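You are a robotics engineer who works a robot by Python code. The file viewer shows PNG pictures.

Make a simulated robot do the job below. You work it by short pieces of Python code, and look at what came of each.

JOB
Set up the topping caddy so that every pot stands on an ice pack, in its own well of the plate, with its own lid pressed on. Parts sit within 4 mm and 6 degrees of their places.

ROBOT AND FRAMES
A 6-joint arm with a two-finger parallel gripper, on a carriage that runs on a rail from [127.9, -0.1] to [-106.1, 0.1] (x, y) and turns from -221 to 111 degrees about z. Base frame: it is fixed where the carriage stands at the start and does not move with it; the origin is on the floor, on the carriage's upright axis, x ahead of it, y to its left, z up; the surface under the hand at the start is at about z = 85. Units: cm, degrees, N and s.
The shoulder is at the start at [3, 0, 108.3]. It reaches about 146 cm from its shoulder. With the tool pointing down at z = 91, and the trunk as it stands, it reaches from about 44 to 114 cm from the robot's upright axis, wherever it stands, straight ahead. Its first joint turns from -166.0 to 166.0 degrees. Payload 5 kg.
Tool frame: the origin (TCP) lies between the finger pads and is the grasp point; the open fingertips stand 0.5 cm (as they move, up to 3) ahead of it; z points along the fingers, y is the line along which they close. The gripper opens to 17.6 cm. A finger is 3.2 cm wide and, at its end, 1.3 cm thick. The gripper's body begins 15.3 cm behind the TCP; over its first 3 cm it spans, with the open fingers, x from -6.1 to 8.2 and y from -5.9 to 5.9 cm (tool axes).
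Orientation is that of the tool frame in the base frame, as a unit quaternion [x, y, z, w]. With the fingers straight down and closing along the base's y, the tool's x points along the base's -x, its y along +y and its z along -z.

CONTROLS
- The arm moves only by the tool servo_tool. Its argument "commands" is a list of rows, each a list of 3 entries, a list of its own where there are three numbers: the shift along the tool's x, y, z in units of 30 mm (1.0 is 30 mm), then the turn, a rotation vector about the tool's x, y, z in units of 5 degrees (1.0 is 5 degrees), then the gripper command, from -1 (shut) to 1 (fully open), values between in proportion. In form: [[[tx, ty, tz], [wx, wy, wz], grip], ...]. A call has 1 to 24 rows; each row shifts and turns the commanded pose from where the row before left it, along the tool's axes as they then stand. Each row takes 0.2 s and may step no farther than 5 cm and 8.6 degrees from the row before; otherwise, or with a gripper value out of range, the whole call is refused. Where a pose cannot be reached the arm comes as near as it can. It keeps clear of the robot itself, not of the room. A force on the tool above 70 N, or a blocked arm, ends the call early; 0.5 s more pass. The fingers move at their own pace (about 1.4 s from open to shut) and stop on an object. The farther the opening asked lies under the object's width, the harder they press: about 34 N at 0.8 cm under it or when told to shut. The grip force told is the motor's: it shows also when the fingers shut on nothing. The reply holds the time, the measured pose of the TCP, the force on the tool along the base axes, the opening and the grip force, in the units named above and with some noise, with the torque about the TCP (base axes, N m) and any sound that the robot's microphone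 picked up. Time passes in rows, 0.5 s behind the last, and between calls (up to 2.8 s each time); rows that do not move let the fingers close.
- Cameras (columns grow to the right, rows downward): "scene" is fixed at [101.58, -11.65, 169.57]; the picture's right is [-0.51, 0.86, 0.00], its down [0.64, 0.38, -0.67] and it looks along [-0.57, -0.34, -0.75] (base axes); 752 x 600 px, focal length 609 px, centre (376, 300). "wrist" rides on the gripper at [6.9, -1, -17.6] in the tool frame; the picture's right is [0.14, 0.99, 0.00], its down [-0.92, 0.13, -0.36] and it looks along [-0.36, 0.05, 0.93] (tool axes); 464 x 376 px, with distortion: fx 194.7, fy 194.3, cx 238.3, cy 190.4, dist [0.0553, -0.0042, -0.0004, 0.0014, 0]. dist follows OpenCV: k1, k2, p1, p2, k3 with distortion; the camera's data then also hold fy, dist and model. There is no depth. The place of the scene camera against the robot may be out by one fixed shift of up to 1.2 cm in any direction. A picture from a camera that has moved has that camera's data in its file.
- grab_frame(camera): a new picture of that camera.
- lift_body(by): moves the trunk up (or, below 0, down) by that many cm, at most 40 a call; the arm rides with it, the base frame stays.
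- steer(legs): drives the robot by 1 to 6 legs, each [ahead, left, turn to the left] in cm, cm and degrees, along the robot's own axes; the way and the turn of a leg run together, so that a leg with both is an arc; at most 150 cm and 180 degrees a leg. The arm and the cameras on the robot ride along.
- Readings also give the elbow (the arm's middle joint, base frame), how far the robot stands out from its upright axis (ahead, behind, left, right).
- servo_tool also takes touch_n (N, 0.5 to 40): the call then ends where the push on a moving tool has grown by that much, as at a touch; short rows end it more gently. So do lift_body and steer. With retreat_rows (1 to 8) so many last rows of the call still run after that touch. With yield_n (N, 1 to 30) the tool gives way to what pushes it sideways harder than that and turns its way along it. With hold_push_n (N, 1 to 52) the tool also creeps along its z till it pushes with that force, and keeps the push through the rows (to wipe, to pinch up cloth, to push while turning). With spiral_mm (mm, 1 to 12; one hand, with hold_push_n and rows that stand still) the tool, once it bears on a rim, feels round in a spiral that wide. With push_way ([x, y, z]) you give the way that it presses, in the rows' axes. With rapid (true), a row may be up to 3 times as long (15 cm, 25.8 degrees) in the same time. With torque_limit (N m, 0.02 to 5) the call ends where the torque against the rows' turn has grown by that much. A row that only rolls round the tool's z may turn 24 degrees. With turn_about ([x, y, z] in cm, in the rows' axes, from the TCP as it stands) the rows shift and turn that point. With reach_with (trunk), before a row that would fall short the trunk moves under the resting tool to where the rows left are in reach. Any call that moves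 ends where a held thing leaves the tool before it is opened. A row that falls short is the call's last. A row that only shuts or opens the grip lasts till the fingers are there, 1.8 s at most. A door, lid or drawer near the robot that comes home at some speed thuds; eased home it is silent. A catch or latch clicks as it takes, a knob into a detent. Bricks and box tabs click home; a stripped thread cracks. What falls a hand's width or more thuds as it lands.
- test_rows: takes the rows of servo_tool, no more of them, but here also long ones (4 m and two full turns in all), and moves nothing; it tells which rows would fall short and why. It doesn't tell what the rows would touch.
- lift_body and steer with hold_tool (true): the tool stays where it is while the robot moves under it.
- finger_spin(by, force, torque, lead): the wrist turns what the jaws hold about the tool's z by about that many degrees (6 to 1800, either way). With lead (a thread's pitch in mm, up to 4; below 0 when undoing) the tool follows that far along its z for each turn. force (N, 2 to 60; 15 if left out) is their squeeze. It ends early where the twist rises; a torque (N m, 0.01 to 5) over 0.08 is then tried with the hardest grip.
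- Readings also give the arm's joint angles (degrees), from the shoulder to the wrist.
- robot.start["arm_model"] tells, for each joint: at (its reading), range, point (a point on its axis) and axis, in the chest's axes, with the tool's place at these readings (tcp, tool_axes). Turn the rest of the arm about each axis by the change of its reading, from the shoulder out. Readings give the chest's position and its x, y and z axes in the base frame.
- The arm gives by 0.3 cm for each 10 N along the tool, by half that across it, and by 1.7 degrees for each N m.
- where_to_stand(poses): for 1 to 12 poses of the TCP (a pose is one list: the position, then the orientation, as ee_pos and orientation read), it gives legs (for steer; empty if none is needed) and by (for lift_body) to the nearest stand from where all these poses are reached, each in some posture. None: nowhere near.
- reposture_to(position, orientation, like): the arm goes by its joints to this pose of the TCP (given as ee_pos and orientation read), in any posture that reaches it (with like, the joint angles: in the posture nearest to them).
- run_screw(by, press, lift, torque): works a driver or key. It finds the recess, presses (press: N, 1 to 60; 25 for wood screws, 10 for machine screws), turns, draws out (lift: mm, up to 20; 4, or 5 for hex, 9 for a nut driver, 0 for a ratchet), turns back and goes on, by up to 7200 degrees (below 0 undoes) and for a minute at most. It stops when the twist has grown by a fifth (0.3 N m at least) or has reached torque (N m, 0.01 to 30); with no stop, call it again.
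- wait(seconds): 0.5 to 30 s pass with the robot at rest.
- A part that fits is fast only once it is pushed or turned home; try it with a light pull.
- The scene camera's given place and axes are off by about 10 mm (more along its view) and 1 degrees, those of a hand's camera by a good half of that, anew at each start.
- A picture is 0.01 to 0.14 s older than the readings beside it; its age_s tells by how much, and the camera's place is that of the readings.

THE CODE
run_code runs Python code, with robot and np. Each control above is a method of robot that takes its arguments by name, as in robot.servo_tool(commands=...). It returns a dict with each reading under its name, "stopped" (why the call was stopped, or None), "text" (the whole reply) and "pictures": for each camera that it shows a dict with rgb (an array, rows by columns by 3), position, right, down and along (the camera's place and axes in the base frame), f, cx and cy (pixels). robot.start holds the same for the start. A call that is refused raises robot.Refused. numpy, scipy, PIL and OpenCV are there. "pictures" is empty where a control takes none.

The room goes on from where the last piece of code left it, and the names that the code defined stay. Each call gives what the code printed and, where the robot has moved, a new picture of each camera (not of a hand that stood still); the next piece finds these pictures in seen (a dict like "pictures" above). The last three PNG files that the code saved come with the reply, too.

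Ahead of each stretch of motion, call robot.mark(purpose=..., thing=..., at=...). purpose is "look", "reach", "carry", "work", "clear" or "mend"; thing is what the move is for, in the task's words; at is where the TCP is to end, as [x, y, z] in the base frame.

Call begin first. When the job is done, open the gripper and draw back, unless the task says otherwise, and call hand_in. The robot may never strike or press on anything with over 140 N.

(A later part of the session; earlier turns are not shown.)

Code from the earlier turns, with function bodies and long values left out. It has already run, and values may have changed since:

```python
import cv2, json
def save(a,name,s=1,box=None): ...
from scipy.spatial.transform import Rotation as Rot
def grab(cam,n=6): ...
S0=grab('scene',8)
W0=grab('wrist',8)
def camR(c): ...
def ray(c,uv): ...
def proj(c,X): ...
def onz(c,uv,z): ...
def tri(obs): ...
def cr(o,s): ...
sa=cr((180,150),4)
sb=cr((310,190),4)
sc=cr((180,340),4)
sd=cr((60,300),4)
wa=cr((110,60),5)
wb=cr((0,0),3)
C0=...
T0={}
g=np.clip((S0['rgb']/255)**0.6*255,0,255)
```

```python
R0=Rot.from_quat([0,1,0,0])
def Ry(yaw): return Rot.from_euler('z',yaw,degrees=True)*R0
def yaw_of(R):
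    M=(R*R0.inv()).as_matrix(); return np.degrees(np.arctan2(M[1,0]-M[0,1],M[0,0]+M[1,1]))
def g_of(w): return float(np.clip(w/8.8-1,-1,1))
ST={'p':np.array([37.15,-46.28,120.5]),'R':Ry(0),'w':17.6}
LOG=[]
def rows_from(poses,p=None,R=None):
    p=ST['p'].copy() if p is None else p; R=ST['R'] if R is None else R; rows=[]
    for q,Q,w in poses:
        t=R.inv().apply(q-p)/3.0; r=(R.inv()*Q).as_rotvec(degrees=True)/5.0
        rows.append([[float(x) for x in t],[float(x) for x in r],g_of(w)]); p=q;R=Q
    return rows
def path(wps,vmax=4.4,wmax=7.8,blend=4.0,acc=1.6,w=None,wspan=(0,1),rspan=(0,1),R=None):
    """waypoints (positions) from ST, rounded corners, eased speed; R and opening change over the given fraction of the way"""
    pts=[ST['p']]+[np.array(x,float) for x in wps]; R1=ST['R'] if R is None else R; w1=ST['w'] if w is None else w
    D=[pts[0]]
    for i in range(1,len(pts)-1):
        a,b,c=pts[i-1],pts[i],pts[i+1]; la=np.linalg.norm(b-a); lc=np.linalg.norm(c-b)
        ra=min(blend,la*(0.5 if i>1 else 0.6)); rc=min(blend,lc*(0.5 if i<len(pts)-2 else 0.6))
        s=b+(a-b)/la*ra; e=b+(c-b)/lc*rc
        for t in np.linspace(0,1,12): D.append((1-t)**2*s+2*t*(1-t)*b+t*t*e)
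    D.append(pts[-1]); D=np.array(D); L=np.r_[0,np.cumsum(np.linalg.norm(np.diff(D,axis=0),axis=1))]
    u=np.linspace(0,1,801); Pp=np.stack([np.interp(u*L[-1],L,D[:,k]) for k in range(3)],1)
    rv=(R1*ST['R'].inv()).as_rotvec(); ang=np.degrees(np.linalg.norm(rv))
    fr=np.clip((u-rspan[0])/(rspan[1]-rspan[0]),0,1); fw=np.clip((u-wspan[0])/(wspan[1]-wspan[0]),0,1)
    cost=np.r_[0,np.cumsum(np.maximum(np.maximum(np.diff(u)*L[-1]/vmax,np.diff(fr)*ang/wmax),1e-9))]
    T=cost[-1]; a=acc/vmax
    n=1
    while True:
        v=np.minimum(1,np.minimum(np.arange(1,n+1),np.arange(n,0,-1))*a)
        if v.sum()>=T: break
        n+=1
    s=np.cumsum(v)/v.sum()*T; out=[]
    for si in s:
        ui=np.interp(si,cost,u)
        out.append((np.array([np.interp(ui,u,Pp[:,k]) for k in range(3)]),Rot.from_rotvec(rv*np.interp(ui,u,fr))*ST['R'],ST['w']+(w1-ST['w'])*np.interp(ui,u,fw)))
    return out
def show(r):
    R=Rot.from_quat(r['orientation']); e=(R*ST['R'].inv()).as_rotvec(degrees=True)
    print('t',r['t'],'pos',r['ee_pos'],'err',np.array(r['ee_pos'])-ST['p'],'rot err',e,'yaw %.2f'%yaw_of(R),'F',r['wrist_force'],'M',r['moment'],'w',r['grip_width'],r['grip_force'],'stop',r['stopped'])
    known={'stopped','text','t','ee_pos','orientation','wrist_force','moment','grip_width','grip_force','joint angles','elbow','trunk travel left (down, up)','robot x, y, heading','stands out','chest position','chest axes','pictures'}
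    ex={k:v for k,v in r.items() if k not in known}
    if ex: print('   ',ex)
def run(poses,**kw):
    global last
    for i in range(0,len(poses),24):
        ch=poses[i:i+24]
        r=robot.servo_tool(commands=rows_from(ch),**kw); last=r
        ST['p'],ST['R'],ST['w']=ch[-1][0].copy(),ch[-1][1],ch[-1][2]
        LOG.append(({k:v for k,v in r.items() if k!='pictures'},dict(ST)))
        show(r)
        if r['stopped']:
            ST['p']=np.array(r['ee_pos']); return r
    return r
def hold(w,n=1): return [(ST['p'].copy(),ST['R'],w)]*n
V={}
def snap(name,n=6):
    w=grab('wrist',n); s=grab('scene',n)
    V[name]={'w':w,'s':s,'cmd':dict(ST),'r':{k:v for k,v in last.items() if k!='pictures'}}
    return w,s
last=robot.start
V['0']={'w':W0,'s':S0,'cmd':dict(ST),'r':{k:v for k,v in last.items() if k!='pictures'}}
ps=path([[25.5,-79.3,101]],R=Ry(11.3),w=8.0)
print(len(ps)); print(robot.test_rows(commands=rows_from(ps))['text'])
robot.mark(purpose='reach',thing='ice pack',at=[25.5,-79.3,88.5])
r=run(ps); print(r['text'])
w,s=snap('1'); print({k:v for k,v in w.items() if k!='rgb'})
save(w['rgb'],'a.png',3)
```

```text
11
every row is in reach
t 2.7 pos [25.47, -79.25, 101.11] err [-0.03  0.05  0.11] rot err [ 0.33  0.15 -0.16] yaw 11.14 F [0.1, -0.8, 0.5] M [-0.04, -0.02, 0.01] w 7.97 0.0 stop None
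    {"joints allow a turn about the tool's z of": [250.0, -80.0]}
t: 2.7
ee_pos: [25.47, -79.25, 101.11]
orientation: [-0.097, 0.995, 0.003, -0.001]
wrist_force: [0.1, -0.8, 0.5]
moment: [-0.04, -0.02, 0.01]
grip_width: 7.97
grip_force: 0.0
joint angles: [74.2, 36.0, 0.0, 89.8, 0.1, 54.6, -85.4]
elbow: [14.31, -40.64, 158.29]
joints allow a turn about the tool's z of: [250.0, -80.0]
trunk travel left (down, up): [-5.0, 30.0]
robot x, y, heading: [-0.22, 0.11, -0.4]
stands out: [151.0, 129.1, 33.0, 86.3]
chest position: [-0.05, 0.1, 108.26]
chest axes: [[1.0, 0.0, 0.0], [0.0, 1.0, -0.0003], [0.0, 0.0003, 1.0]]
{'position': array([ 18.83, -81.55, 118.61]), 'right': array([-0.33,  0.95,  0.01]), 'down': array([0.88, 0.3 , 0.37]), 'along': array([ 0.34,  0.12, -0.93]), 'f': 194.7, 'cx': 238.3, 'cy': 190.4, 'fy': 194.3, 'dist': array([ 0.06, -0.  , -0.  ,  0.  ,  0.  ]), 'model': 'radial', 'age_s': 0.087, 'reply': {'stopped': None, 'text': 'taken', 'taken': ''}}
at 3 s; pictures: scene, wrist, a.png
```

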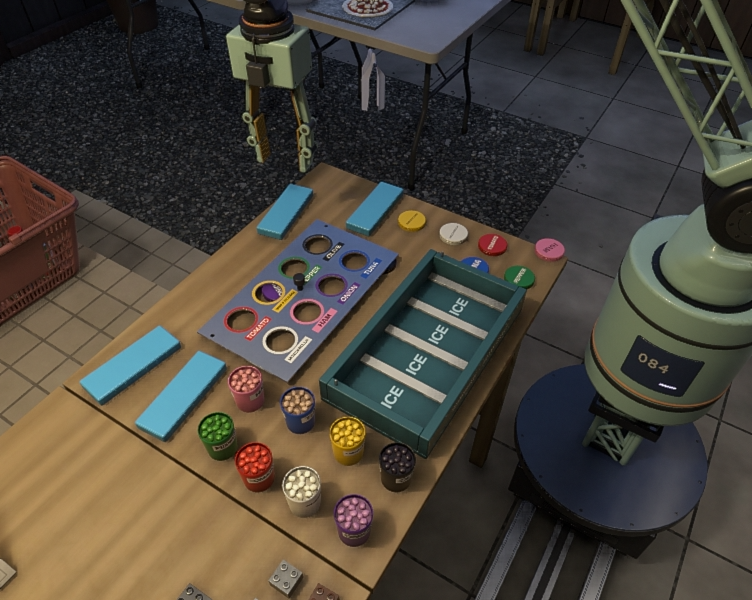

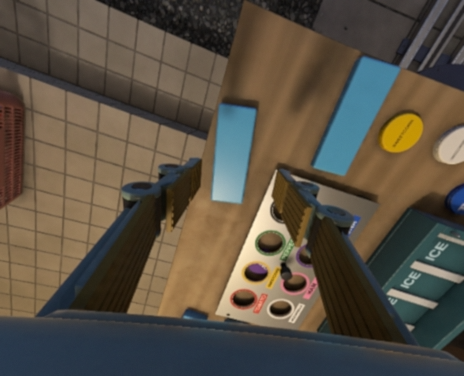

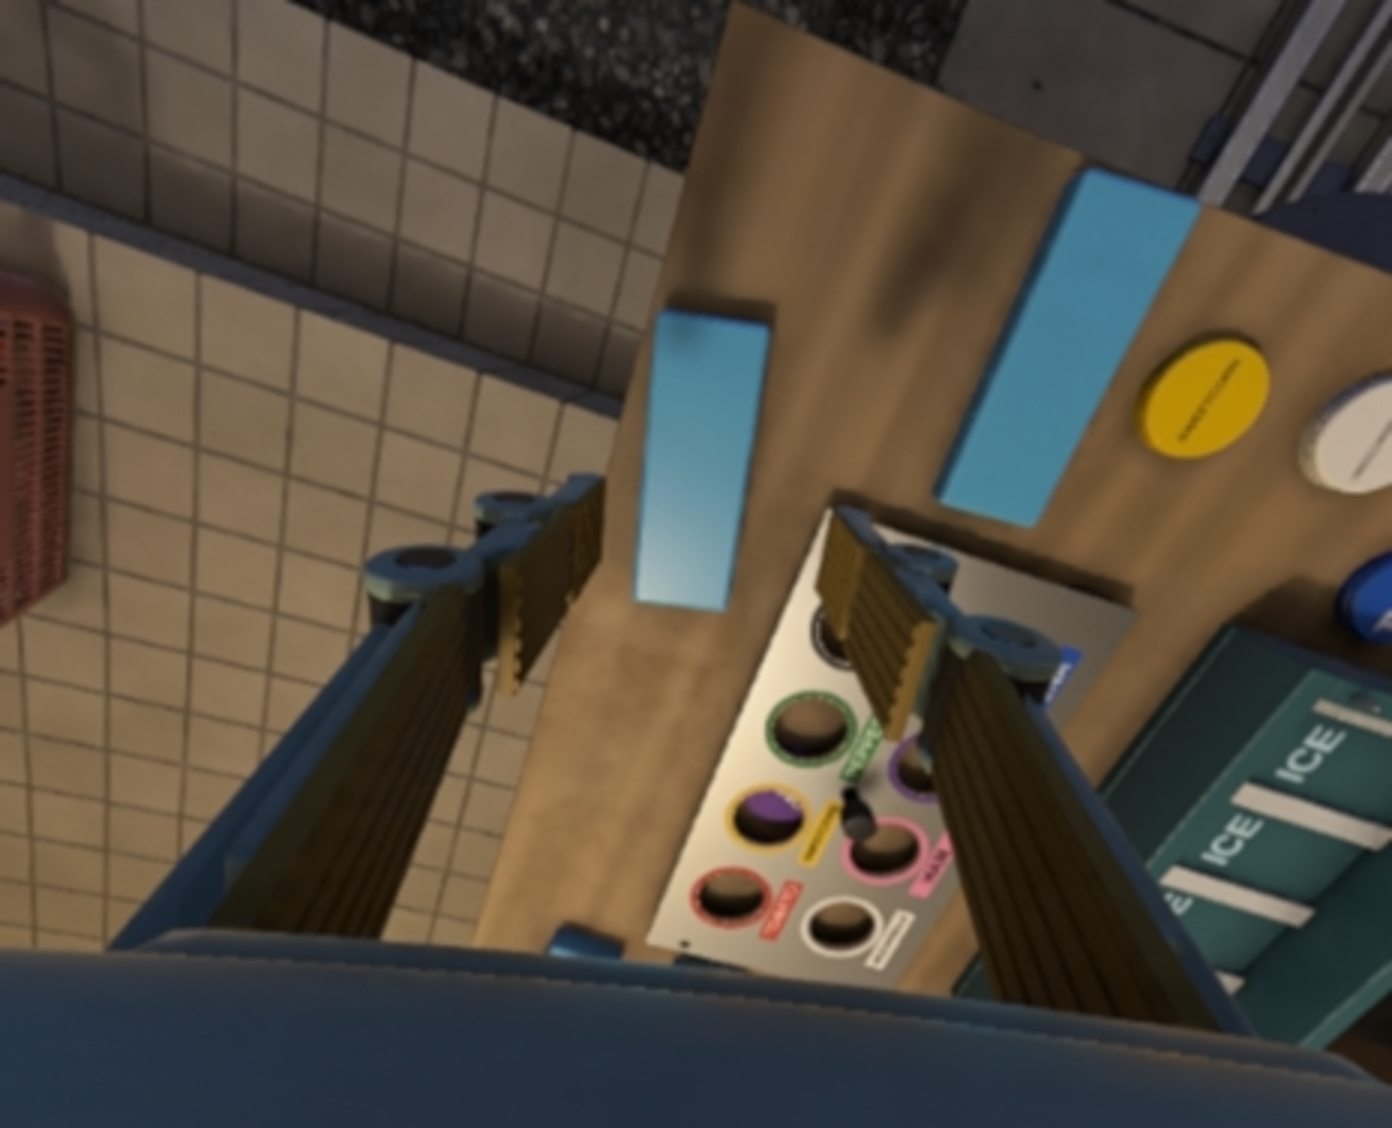

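```python
for k,v in V.items():
    for lab,p,R in (('meas',np.array(v['r']['ee_pos']),Rot.from_quat(v['r']['orientation'])),('cmd',v['cmd']['p'],v['cmd']['R'])):
        c=v['w']; print(k,lab,R.inv().apply(c['position']-p).round(3),(R.inv()*Rot.from_matrix(camR(c))).as_euler('xyz',degrees=True).round(3))
from scipy.optimize import least_squares
w1=cr((0,0),3)
OBS=[]
for k,(a,b) in C0.items():
    if k[0]=='r': continue
    OBS+= [(k,'s',a),(k,'0',b)]
for k,a,b in (('wol',(549,377),(213,223)),('wtu',(697,443),(400,254)),('wpe',(455,470),(218,391)),('won',(605,540),(394,417)),('wco',(354,570),(225,540)),('wha',(508,647),(386,563)),('wto',(244,678),(226,673)),('wmo',(401,760),(384,691))):
    OBS+=[(k,'s',sa(*a)),(k,'0',wa(*b))]
for k,b in dict(i1a=(662,310),i1b=(769,324),i1c=(724,610),i1d=(634,600),i2a=(1092,168),i2b=(1201,205),i2c=(1033,526),i2d=(940,498),Lyel=(1207,398),pl_d=(646,943),h2=(685,944),pl_b=(1137,611),knob=(859,826),cd_a=(1315,669),wpe=(812,728),wco=(767,820),wto=(732,897),wmo=(842,926),wha=(884,850),tc=(733,2)).items():
    OBS.append((k,'1',w1(*b)))
OBS+=[('i2a','s',sa(805,127)),('i2b','s',sa(892,157)),('tc','s',sa(566,48))]
def adj(c,d):
    c=dict(c); R=camR(c); c['position']=c['position']+R@d[3:]; R=R@Rot.from_rotvec(d[:3],degrees=True).as_matrix()
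    c['right'],c['down'],c['along']=R.T; return c
names=sorted({o[0] for o in OBS})
def cams(x):
    return {'s':adj(S0,x[:6]),**{k:adj(v['w'],x[6:12]) for k,v in V.items()}}
X0=np.array([tri([(cams(np.zeros(12))[v],uv) for n,v,uv in OBS if n==k])[0] for k in names])
def f(x):
    cs=cams(x); X=dict(zip(names,x[12:].reshape(-1,3)))
    r=[(proj(cs[v],X[n])[0]-uv)/0.4 for n,v,uv in OBS]
    pk=np.array([X[n][2] for n in names if n[0]=='i']); ld=np.array([X[n][2] for n in names if n[0]=='L']); cd=np.array([X[n][2] for n in names if n[:2]=='cd'])
    return np.r_[np.concatenate(r),x[:12]/np.array([.8]*3+[1.2]*3+[.45]*3+[.4]*3),(pk-pk.mean())/.05,(ld-ld.mean())/.05,(cd-cd.mean())/.05]
sol=least_squares(f,np.r_[np.zeros(12),X0.ravel()],loss='soft_l1')
print(sol.x[:12],np.sqrt(np.mean(sol.fun[:2*len(OBS)]**2))*.4)
cov=np.linalg.inv(sol.jac.T@sol.jac); print(np.sqrt(np.diag(cov))[:15])
PT=dict(zip(names,sol.x[12:].reshape(-1,3)))
for k in names: print(k,PT[k])
cal0=sol.x[:12].copy()
```

```text
0 meas [  7.02  -0.93 -17.38] [-21.26  -0.01  82.06]
0 cmd [  6.93  -0.93 -17.45] [-21.26  -0.01  82.06]
1 meas [  6.98  -0.87 -17.5 ] [-21.47  -0.02  82.07]
1 cmd [  6.98  -0.9  -17.61] [-21.44   0.34  82.23]
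[ 0.83 -0.61 -1.23  0.75  1.25 -0.29  0.19 -0.19 -0.32 -0.08  0.17  0.02] 0.2758209260916709
[0.13 0.14 0.15 0.41 0.44 0.41 0.11 0.12 0.14 0.39 0.43 0.39 0.48 0.43 0.42]
Lgrn [ 16.82 -30.49  85.8 ]
Lred [ 11.06 -38.81  85.79]
Lwhi [ 12.34 -47.03  85.8 ]
Lyel [ 13.45 -56.32  85.8 ]
Pcorn [ 65.35 -37.72  90.91]
Pham [ 66.2  -56.31  90.84]
Pmoz [ 75.3  -38.64  90.71]
Poliv [ 65.01 -29.5   90.39]
Poni [ 74.94 -30.39  90.77]
Ppep [ 74.91 -54.49  90.53]
Ptom [ 75.83 -46.61  90.58]
Ptuna [ 65.   -47.07  90.84]
cd_a [ 24.17 -46.36  90.43]
cd_b [ 24.33 -26.87  90.44]
cd_c [ 60.29 -27.2   90.4 ]
cd_d [ 59.97 -46.67  90.43]
h1 [ 25.9  -69.69  86.86]
h2 [ 60.2  -69.58  86.74]
i1a [ 18.5  -84.54  86.73]
i1b [ 17.34 -79.29  86.72]
i1c [ 32.89 -76.01  86.72]
i1d [ 34.05 -81.37  86.72]
i2a [  6.92 -67.99  86.73]
i2b [  6.67 -62.59  86.72]
i2c [ 22.26 -61.51  86.73]
i2d [ 22.7  -66.97  86.68]
i3a [ 63.45 -78.94  86.73]
i3b [ 64.11 -73.3   86.71]
i3c [ 79.72 -75.48  86.72]
i3d [ 79.   -81.14  86.74]
i4a [ 63.95 -69.25  86.73]
i4b [ 63.34 -63.69  86.71]
i4c [ 79.01 -62.26  86.73]
i4d [ 79.57 -67.84  86.73]
knob [ 43.   -63.51  89.66]
pin1 [ 24.98 -43.63  91.64]
pin2 [ 59.13 -44.05  91.55]
pl_a [ 25.18 -72.63  86.69]
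pl_b [ 24.94 -52.96  86.44]
pl_c [ 60.89 -52.62  86.73]
pl_d [ 61.06 -72.34  86.7 ]
tc [  6.07 -85.25  85.01]
wco [ 46.97 -67.84  86.74]
wha [ 46.88 -59.11  86.6 ]
wmo [ 54.62 -59.04  86.63]
wol [ 31.26 -68.07  86.6 ]
won [ 39.03 -59.23  86.56]
wpe [ 39.07 -67.94  86.68]
wto [ 54.69 -67.81  86.68]
wtu [ 31.23 -59.23  86.57]
at 3 s; pictures: none, as the robot has not moved
```

```python
def gam(a,g=0.6): return np.clip((np.asarray(a)/255)**g*255,0,255)
save(gam(V['1']['s']['rgb']),'a.png',10,(230,90,330,190))
save(gam(V['1']['w']['rgb']),'b.png',7,(150,140,330,260))
save(gam(W0['rgb']),'c.png',5,(100,140,380,250))
```

```text
at 3 s; pictures: a.png, b.png, c.png
```

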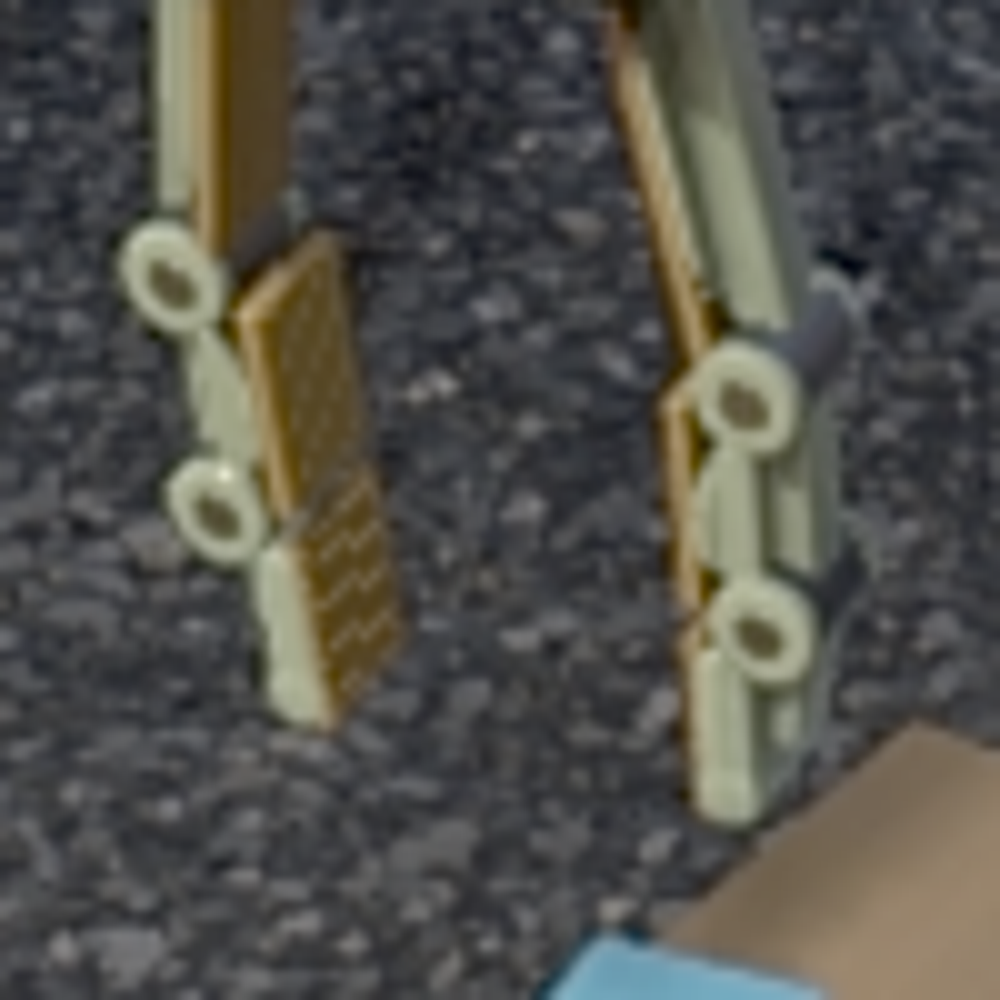

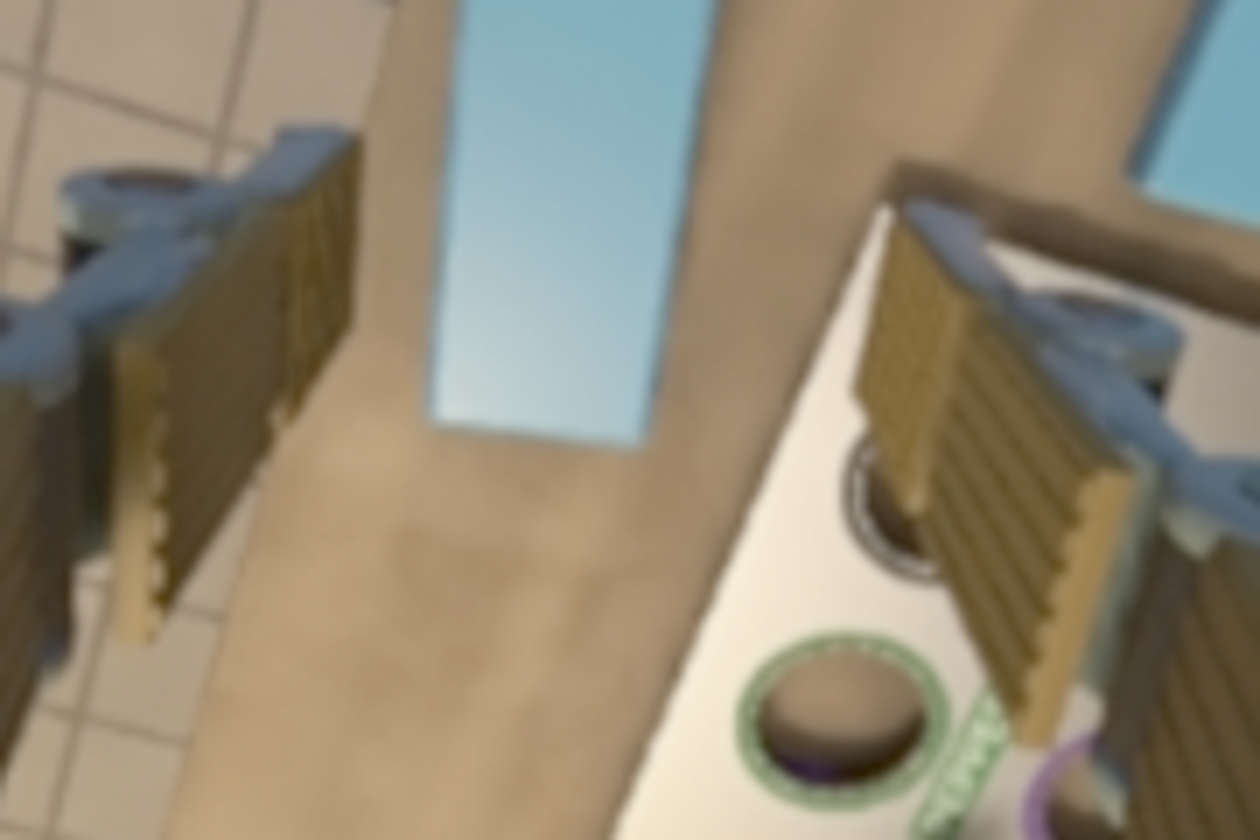

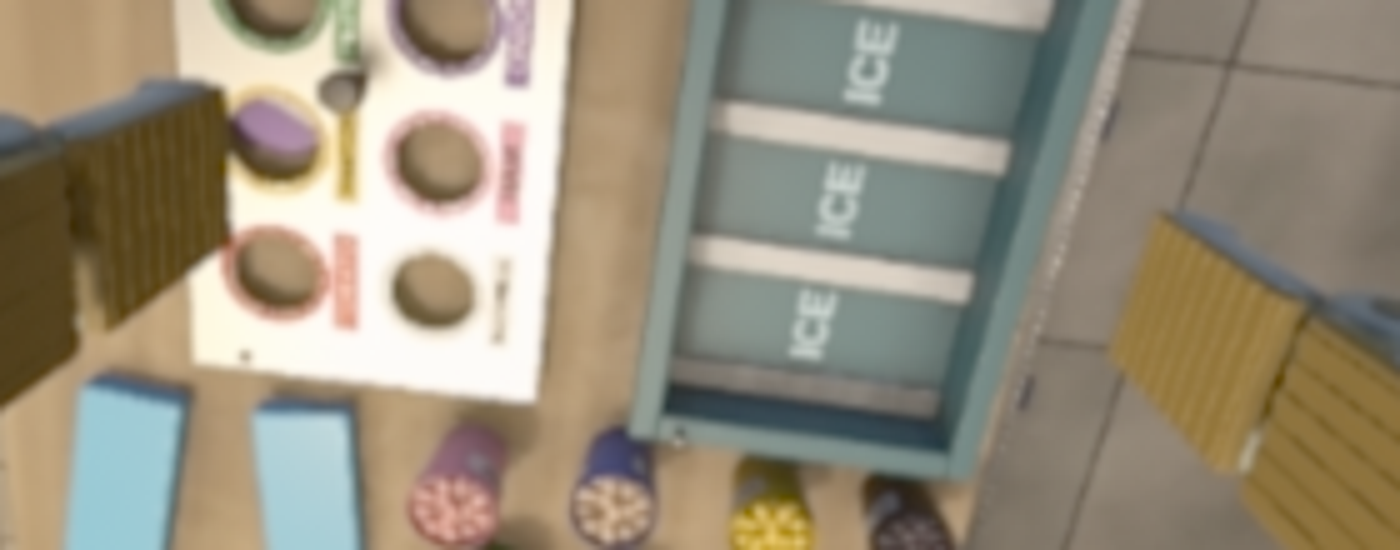

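```python
s1=cr((230,90),10); s0=cr((310,0),5); w1b=cr((150,140),7); w0b=cr((100,140),5)
# (view, cam, kind, sx, sy, uv)
FO=[('1','s','tip',-1,-1,s1(338,727)),('1','s','tip',1,-1,s1(405,640)),('1','s','tip',-1,1,s1(690,808)),
('1','s','k1',-1,-1,s1(216,511)),('1','s','k2',-1,-1,s1(172,281)),('1','s','k1',-1,1,s1(759,634)),('1','s','k2',-1,1,s1(743,405)),
('0','s','tip',-1,-1,s0(182,668)),('0','s','tip',1,-1,s0(238,608)),('0','s','tip',-1,1,s0(722,862)),
('0','s','k1',-1,-1,s0(120,511)),('0','s','k2',-1,-1,s0(111,340)),('0','s','k1',-1,1,s0(799,741)),('0','s','k2',-1,1,s0(828,567)),
('1','w','tip',1,-1,w1b(362,137)),('1','w','tip',-1,-1,w1b(353,327)),('1','w','tip',1,1,w1b(893,210)),('1','w','tip',-1,1,w1b(854,393)),
('1','w','k1',1,-1,w1b(148,182)),('1','w','k1',1,1,w1b(1098,305)),
('0','w','tip',1,-1,w0b(222,91)),('0','w','tip',-1,-1,w0b(228,242)),('0','w','tip',1,1,w0b(1160,213)),('0','w','tip',-1,1,w0b(1112,355))]
def tool(v): return np.array(V[v]['r']['ee_pos']),Rot.from_quat(V[v]['r']['orientation'])
def fres(x,y):
    cs=cams(x); a,dw,b,d1,h1,d2,h2,z0,z1=y; out=[]
    for v,cam,kind,sx,sy,uv in FO:
        w=V[v]['r']['grip_width']/2+dw; z={'0':z0,'1':z1}[v]
        q={'tip':[sx*a,sy*w,z],'k1':[sx*b,sy*(w+d1),z-h1],'k2':[sx*b,sy*(w+d2),z-h2]}[kind]
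        p,R=tool(v); out.append((proj(cs['s' if cam=='s' else v],p+R.apply(q))[0]-uv)/0.5)
    return np.concatenate(out)
def f2(x): return np.r_[f(x[:-9]),fres(x[:-9],x[-9:]),x[-8]/.1]
sol2=least_squares(f2,np.r_[sol.x,1.6,0,1.8,1.2,4,1.2,8,.5,2.5],loss='soft_l1')
cov=np.linalg.inv(sol2.jac.T@sol2.jac); sd_=np.sqrt(np.diag(cov))
print(sol2.x[:12],sd_[:12]); print(sol2.x[-9:],sd_[-9:]); print((fres(sol2.x[:-9],sol2.x[-9:])*.5).reshape(-1,2).T)
PT=dict(zip(names,sol2.x[12:-9].reshape(-1,3)))
for k in names:
    if k[0] in 'itc': print(k,PT[k])
cal0=sol2.x[:12].copy()
```

```text
[ 0.83 -0.41 -1.17  0.26  1.45 -0.56  0.13 -0.29 -0.18  0.07  0.58  0.07] [0.1  0.07 0.09 0.12 0.33 0.35 0.09 0.09 0.06 0.04 0.16 0.39]
[1.54 0.06 1.69 1.73 4.46 1.83 9.45 0.4  2.67] [0.03 0.03 0.06 0.04 0.08 0.05 0.08 0.43 0.43]
[[-0.54 -0.05  1.19  0.23  0.2   0.11 -0.02 -0.71 -0.37  0.3   0.   -0.41 -0.02 -0.1   0.07 -0.59 -0.34 -0.57  0.15  0.13  0.74  0.64 -0.02  0.05]
 [-0.6  -0.21 -0.09  0.08 -0.14 -0.01 -0.29 -0.41  1.96 -0.24  0.01  0.17 -0.01  0.08 -0.62 -0.63 -0.58 -0.56 -0.34  0.58 -0.08  0.61  1.18  1.03]]
cd_a [ 24.62 -46.23  90.61]
cd_b [ 24.82 -26.73  90.63]
cd_c [ 60.75 -27.18  90.59]
cd_d [ 60.37 -46.62  90.62]
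i1a [ 18.85 -84.28  86.93]
i1b [ 17.71 -79.04  86.91]
i1c [ 33.24 -75.81  86.91]
i1d [ 34.38 -81.16  86.91]
i2a [  7.36 -67.74  86.93]
i2b [  7.13 -62.36  86.91]
i2c [ 22.67 -61.32  86.92]
i2d [ 23.09 -66.76  86.87]
i3a [ 63.76 -78.81  86.92]
i3b [ 64.44 -73.19  86.9 ]
i3c [ 80.01 -75.41  86.91]
i3d [ 79.28 -81.04  86.93]
i4a [ 64.29 -69.15  86.92]
i4b [ 63.69 -63.6   86.9 ]
i4c [ 79.34 -62.22  86.92]
i4d [ 79.88 -67.77  86.93]
tc [  6.47 -84.95  85.24]
at 3 s; pictures: none, as the robot has not moved
```

```python
ps=path([[26.05,-80.07,94],[26.05,-80.07,88.85]],R=Ry(11.7),w=7.2,wspan=(0,.6),rspan=(0,.6),acc=1.2)
r=run(ps)
w,s=snap('2'); print({k:v for k,v in w.items() if k in('position',)})
save(gam(w['rgb'],.8),'a.png',3); save(gam(s['rgb'],.8),'b.png',8,(235,140,345,250))
```

```text
t 4.6 pos [26.01, -79.96, 88.83] err [-0.04  0.11 -0.02] rot err [0.09 0.24 0.12] yaw 11.82 F [-0.5, -0.2, 0.1] M [0.0, -0.02, 0.01] w 7.2 0.0 stop None
    {"joints allow a turn about the tool's z of": [250.0, -80.0]}
{'position': array([ 19.7 , -82.34, 106.54])}
at 5 s; pictures: scene, wrist, a.png, b.png
```

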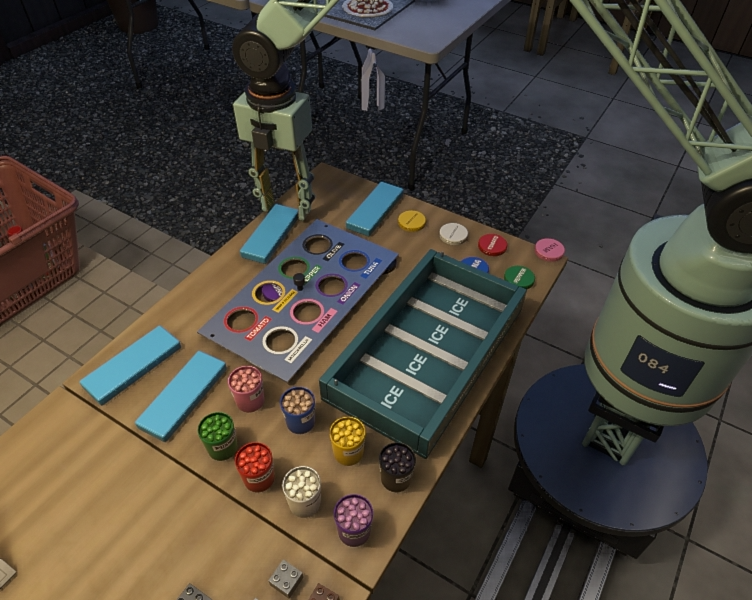

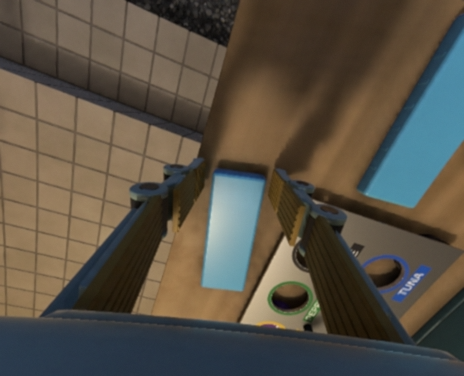

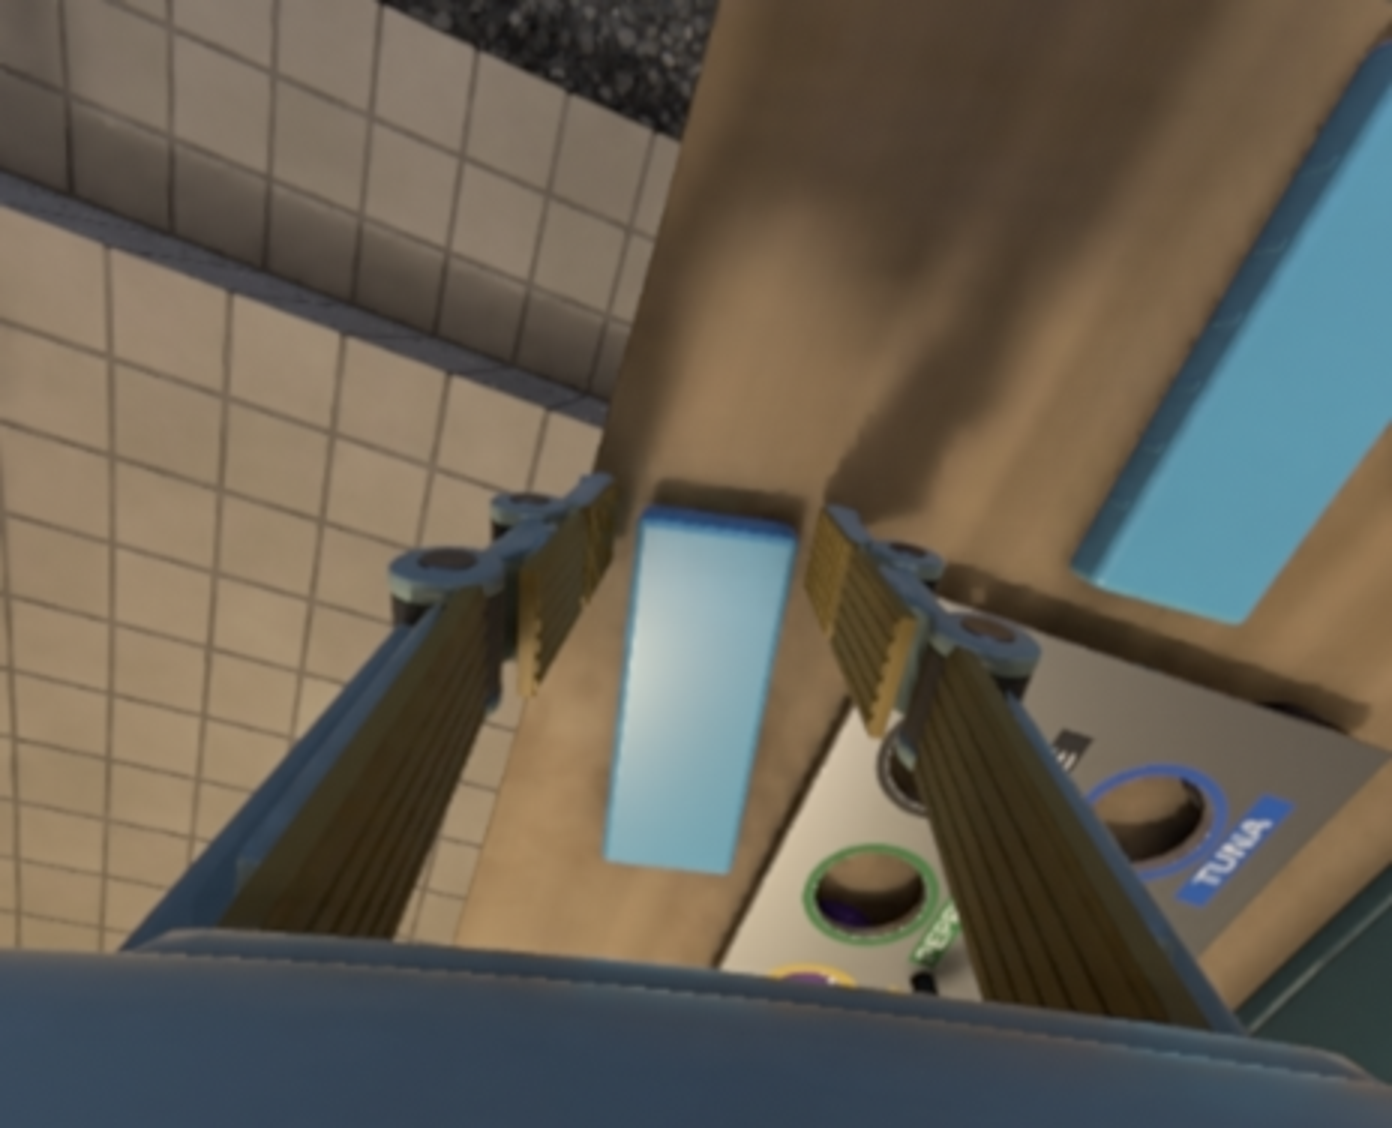

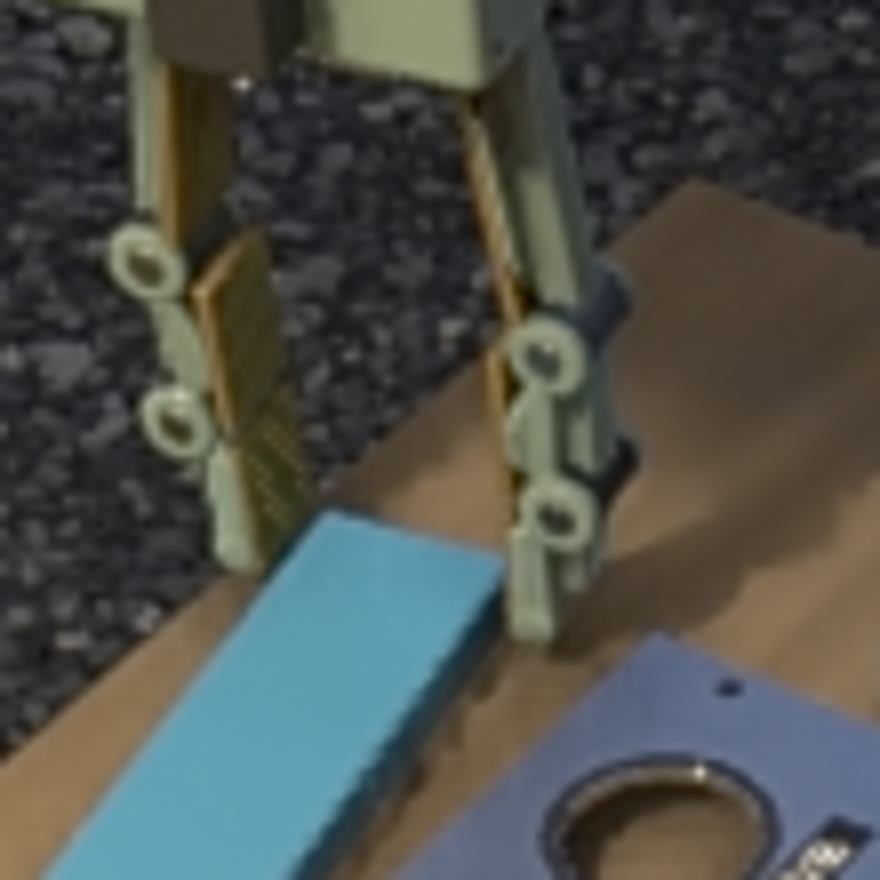

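```python
d=np.abs(V['2']['s']['rgb']-V['1']['s']['rgb']).max(2)
save(np.clip(d*4,0,255),'a.png',1.5)
cs=cams(cal0); w2=cr((0,0),3)
for uv in [(640,522),(797,542),(731,873),(604,860)]: print(onz(cs['2'],w2(*uv),86.92))
print(onz(cs['2'],w2(1243,624),86.92),PT['i2c'])
```

```text
[ 26.51 -82.69  86.92]
[ 25.3  -77.23  86.92]
[ 40.62 -74.02  86.92]
[ 41.83 -79.53  86.92]
[ 22.79 -61.14  86.92] [ 22.67 -61.32  86.92]
at 5 s; pictures: a.png
```

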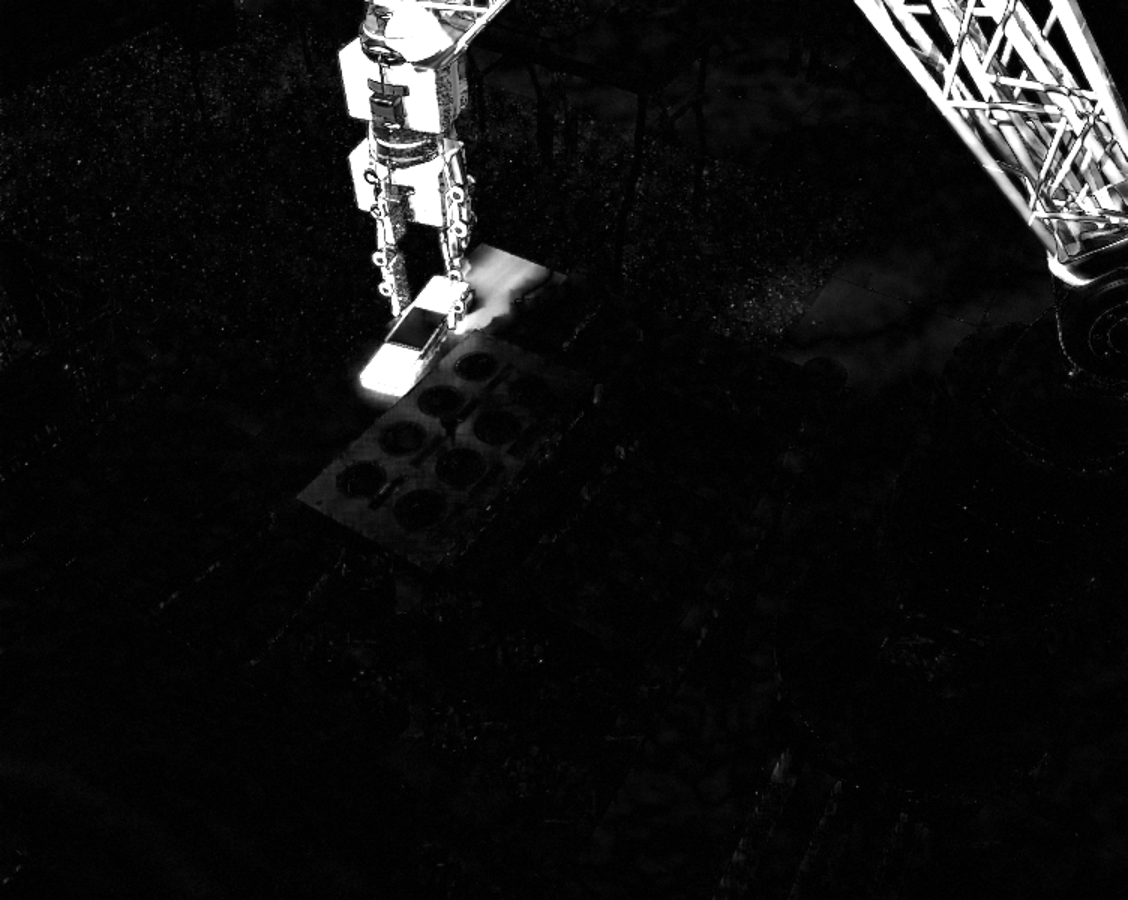

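```python
robot.mark(purpose='reach',thing='ice pack',at=[33.57,-78.4,88.85])
r=run(path([[33.57,-78.42,88.85]],w=6.8,acc=1.0))
w,s=snap('3')
save(gam(w['rgb'],.8),'a.png',3); save(gam(s['rgb'],.8),'b.png',8,(215,160,325,270))
```

```text
t 6.0 pos [33.59, -78.4, 88.85] err [0.02 0.02 0.  ] rot err [-0.04  0.34  0.23] yaw 11.93 F [-0.3, -0.1, -0.7] M [0.01, 0.04, -0.01] w 6.86 0.1 stop None
    {"joints allow a turn about the tool's z of": [250.0, -90.0]}
at 6 s; pictures: scene, wrist, a.png, b.png
```

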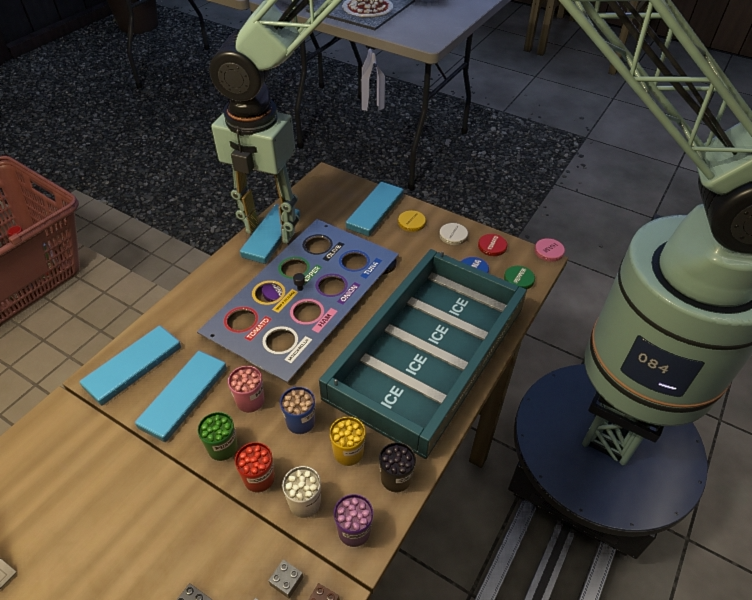

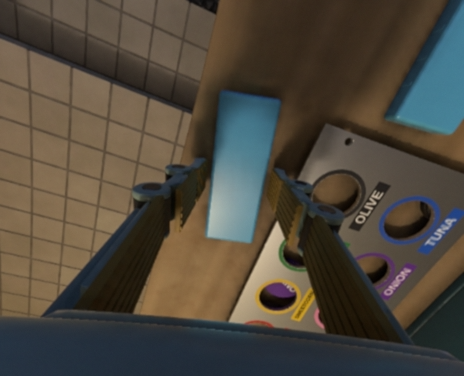

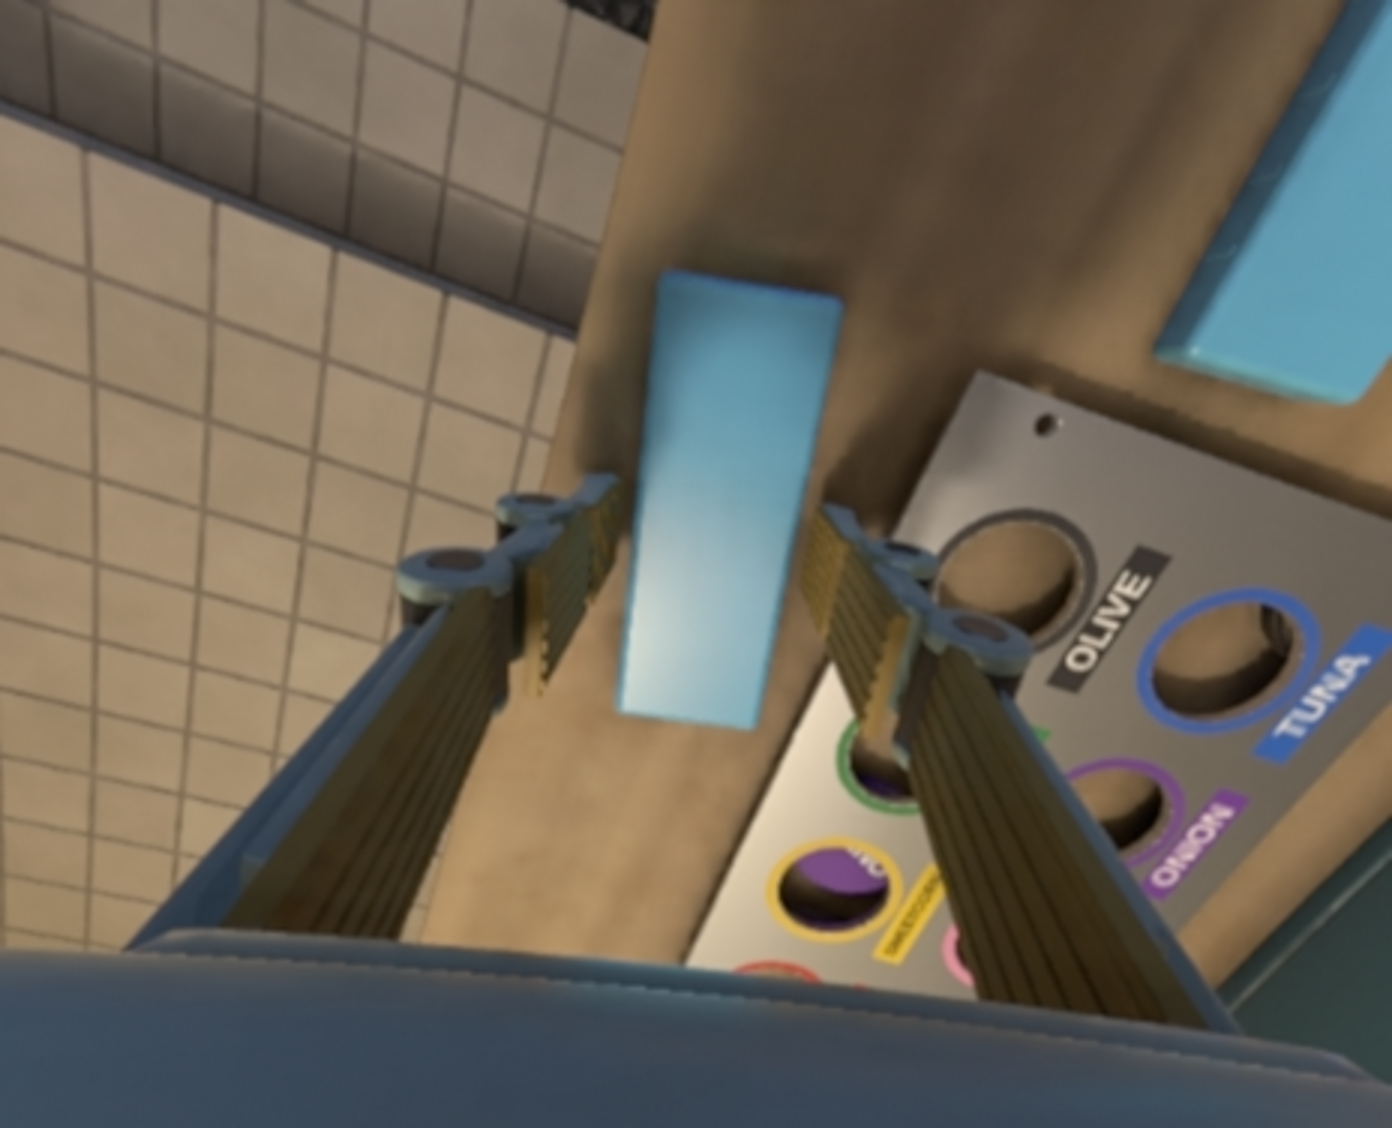

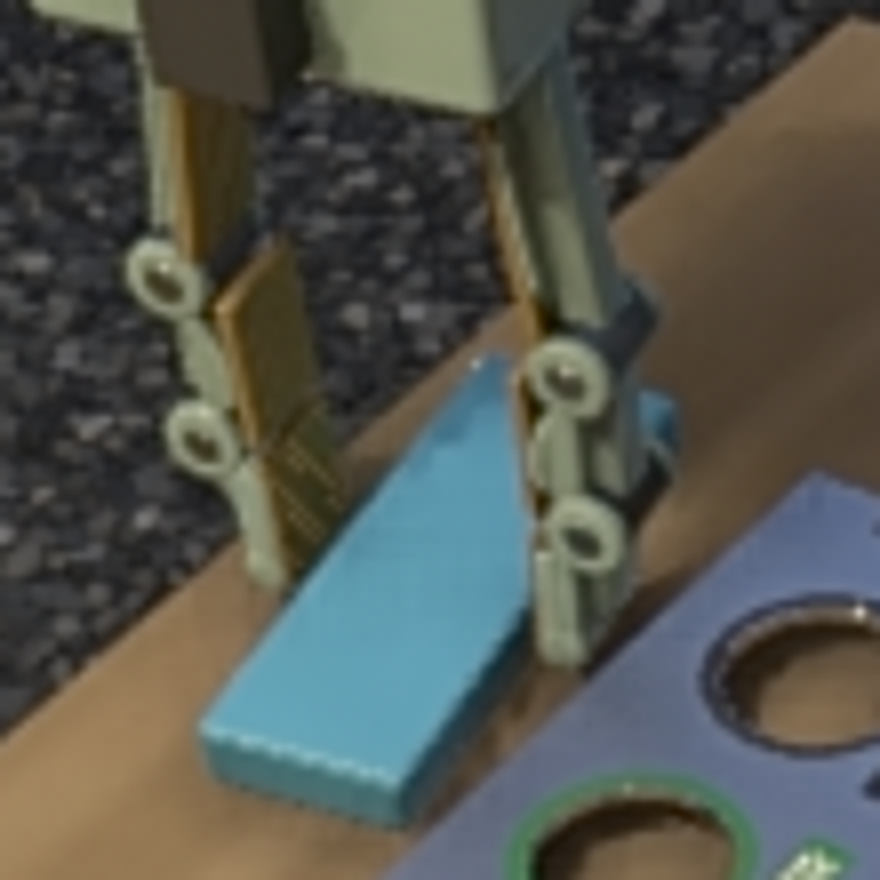

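```python
r=run(hold(4.7,1)+hold(4.7,1)); snap('4')
robot.mark(purpose='carry',thing='ice pack',at=[38.74,-36.65,89.3])
ps=path([[33.57,-78.42,98.5],[38.74,-36.65,98.5],[38.74,-36.65,96.5]],R=Ry(89.3),rspan=(.12,.92),blend=6)
print(len(ps),robot.test_rows(commands=rows_from(ps))['text'])
if 4.9<r['grip_width']<5.8:
    r=run(ps); w,s=snap('5'); print(r['joint angles'])
    save(gam(w['rgb'],.8),'a.png',3); save(gam(s['rgb'],.8),'b.png',5,(320,220,540,440))
```

```text
t 7.0 pos [33.58, -78.4, 88.87] err [0.01 0.02 0.02] rot err [ 0.35 -0.08  0.12] yaw 11.82 F [-0.7, 0.2, 0.5] M [0.04, 0.04, -0.02] w 5.8 34.0 stop None
    {'mean force': [-0.02, 0.13, 0.0], "joints allow a turn about the tool's z of": [250.0, -90.0]}
15 every row is in reach
at 7 s; pictures: scene, wrist
```

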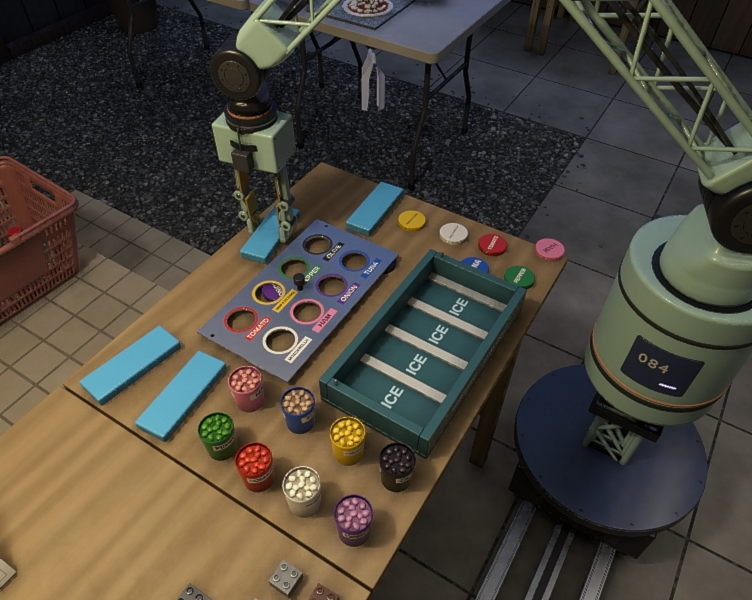

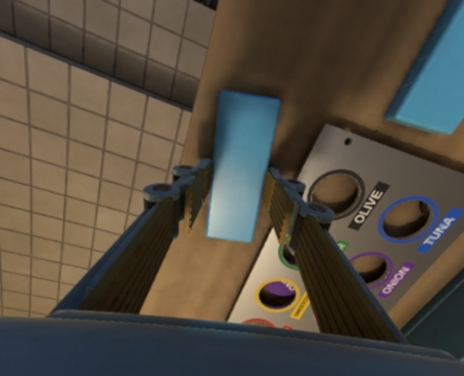

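```python
r=run(ps); w,s=snap('5'); print(r['joint angles'])
save(gam(w['rgb'],.8),'a.png',3); save(gam(s['rgb'],.8),'b.png',5,(320,220,540,440))
```

```text
t 10.5 pos [38.77, -36.65, 96.46] err [ 0.03  0.   -0.04] rot err [ 0.08 -0.08  0.13] yaw 89.43 F [-0.1, -0.7, -1.6] M [0.04, 0.01, 0.02] w 5.8 33.9 stop None
    {"joints allow a turn about the tool's z of": [300.0, -30.0]}
[45.8, 18.0, 0.0, 132.7, 0.3, 29.4, -135.5]
at 11 s; pictures: scene, wrist, a.png, b.png
```

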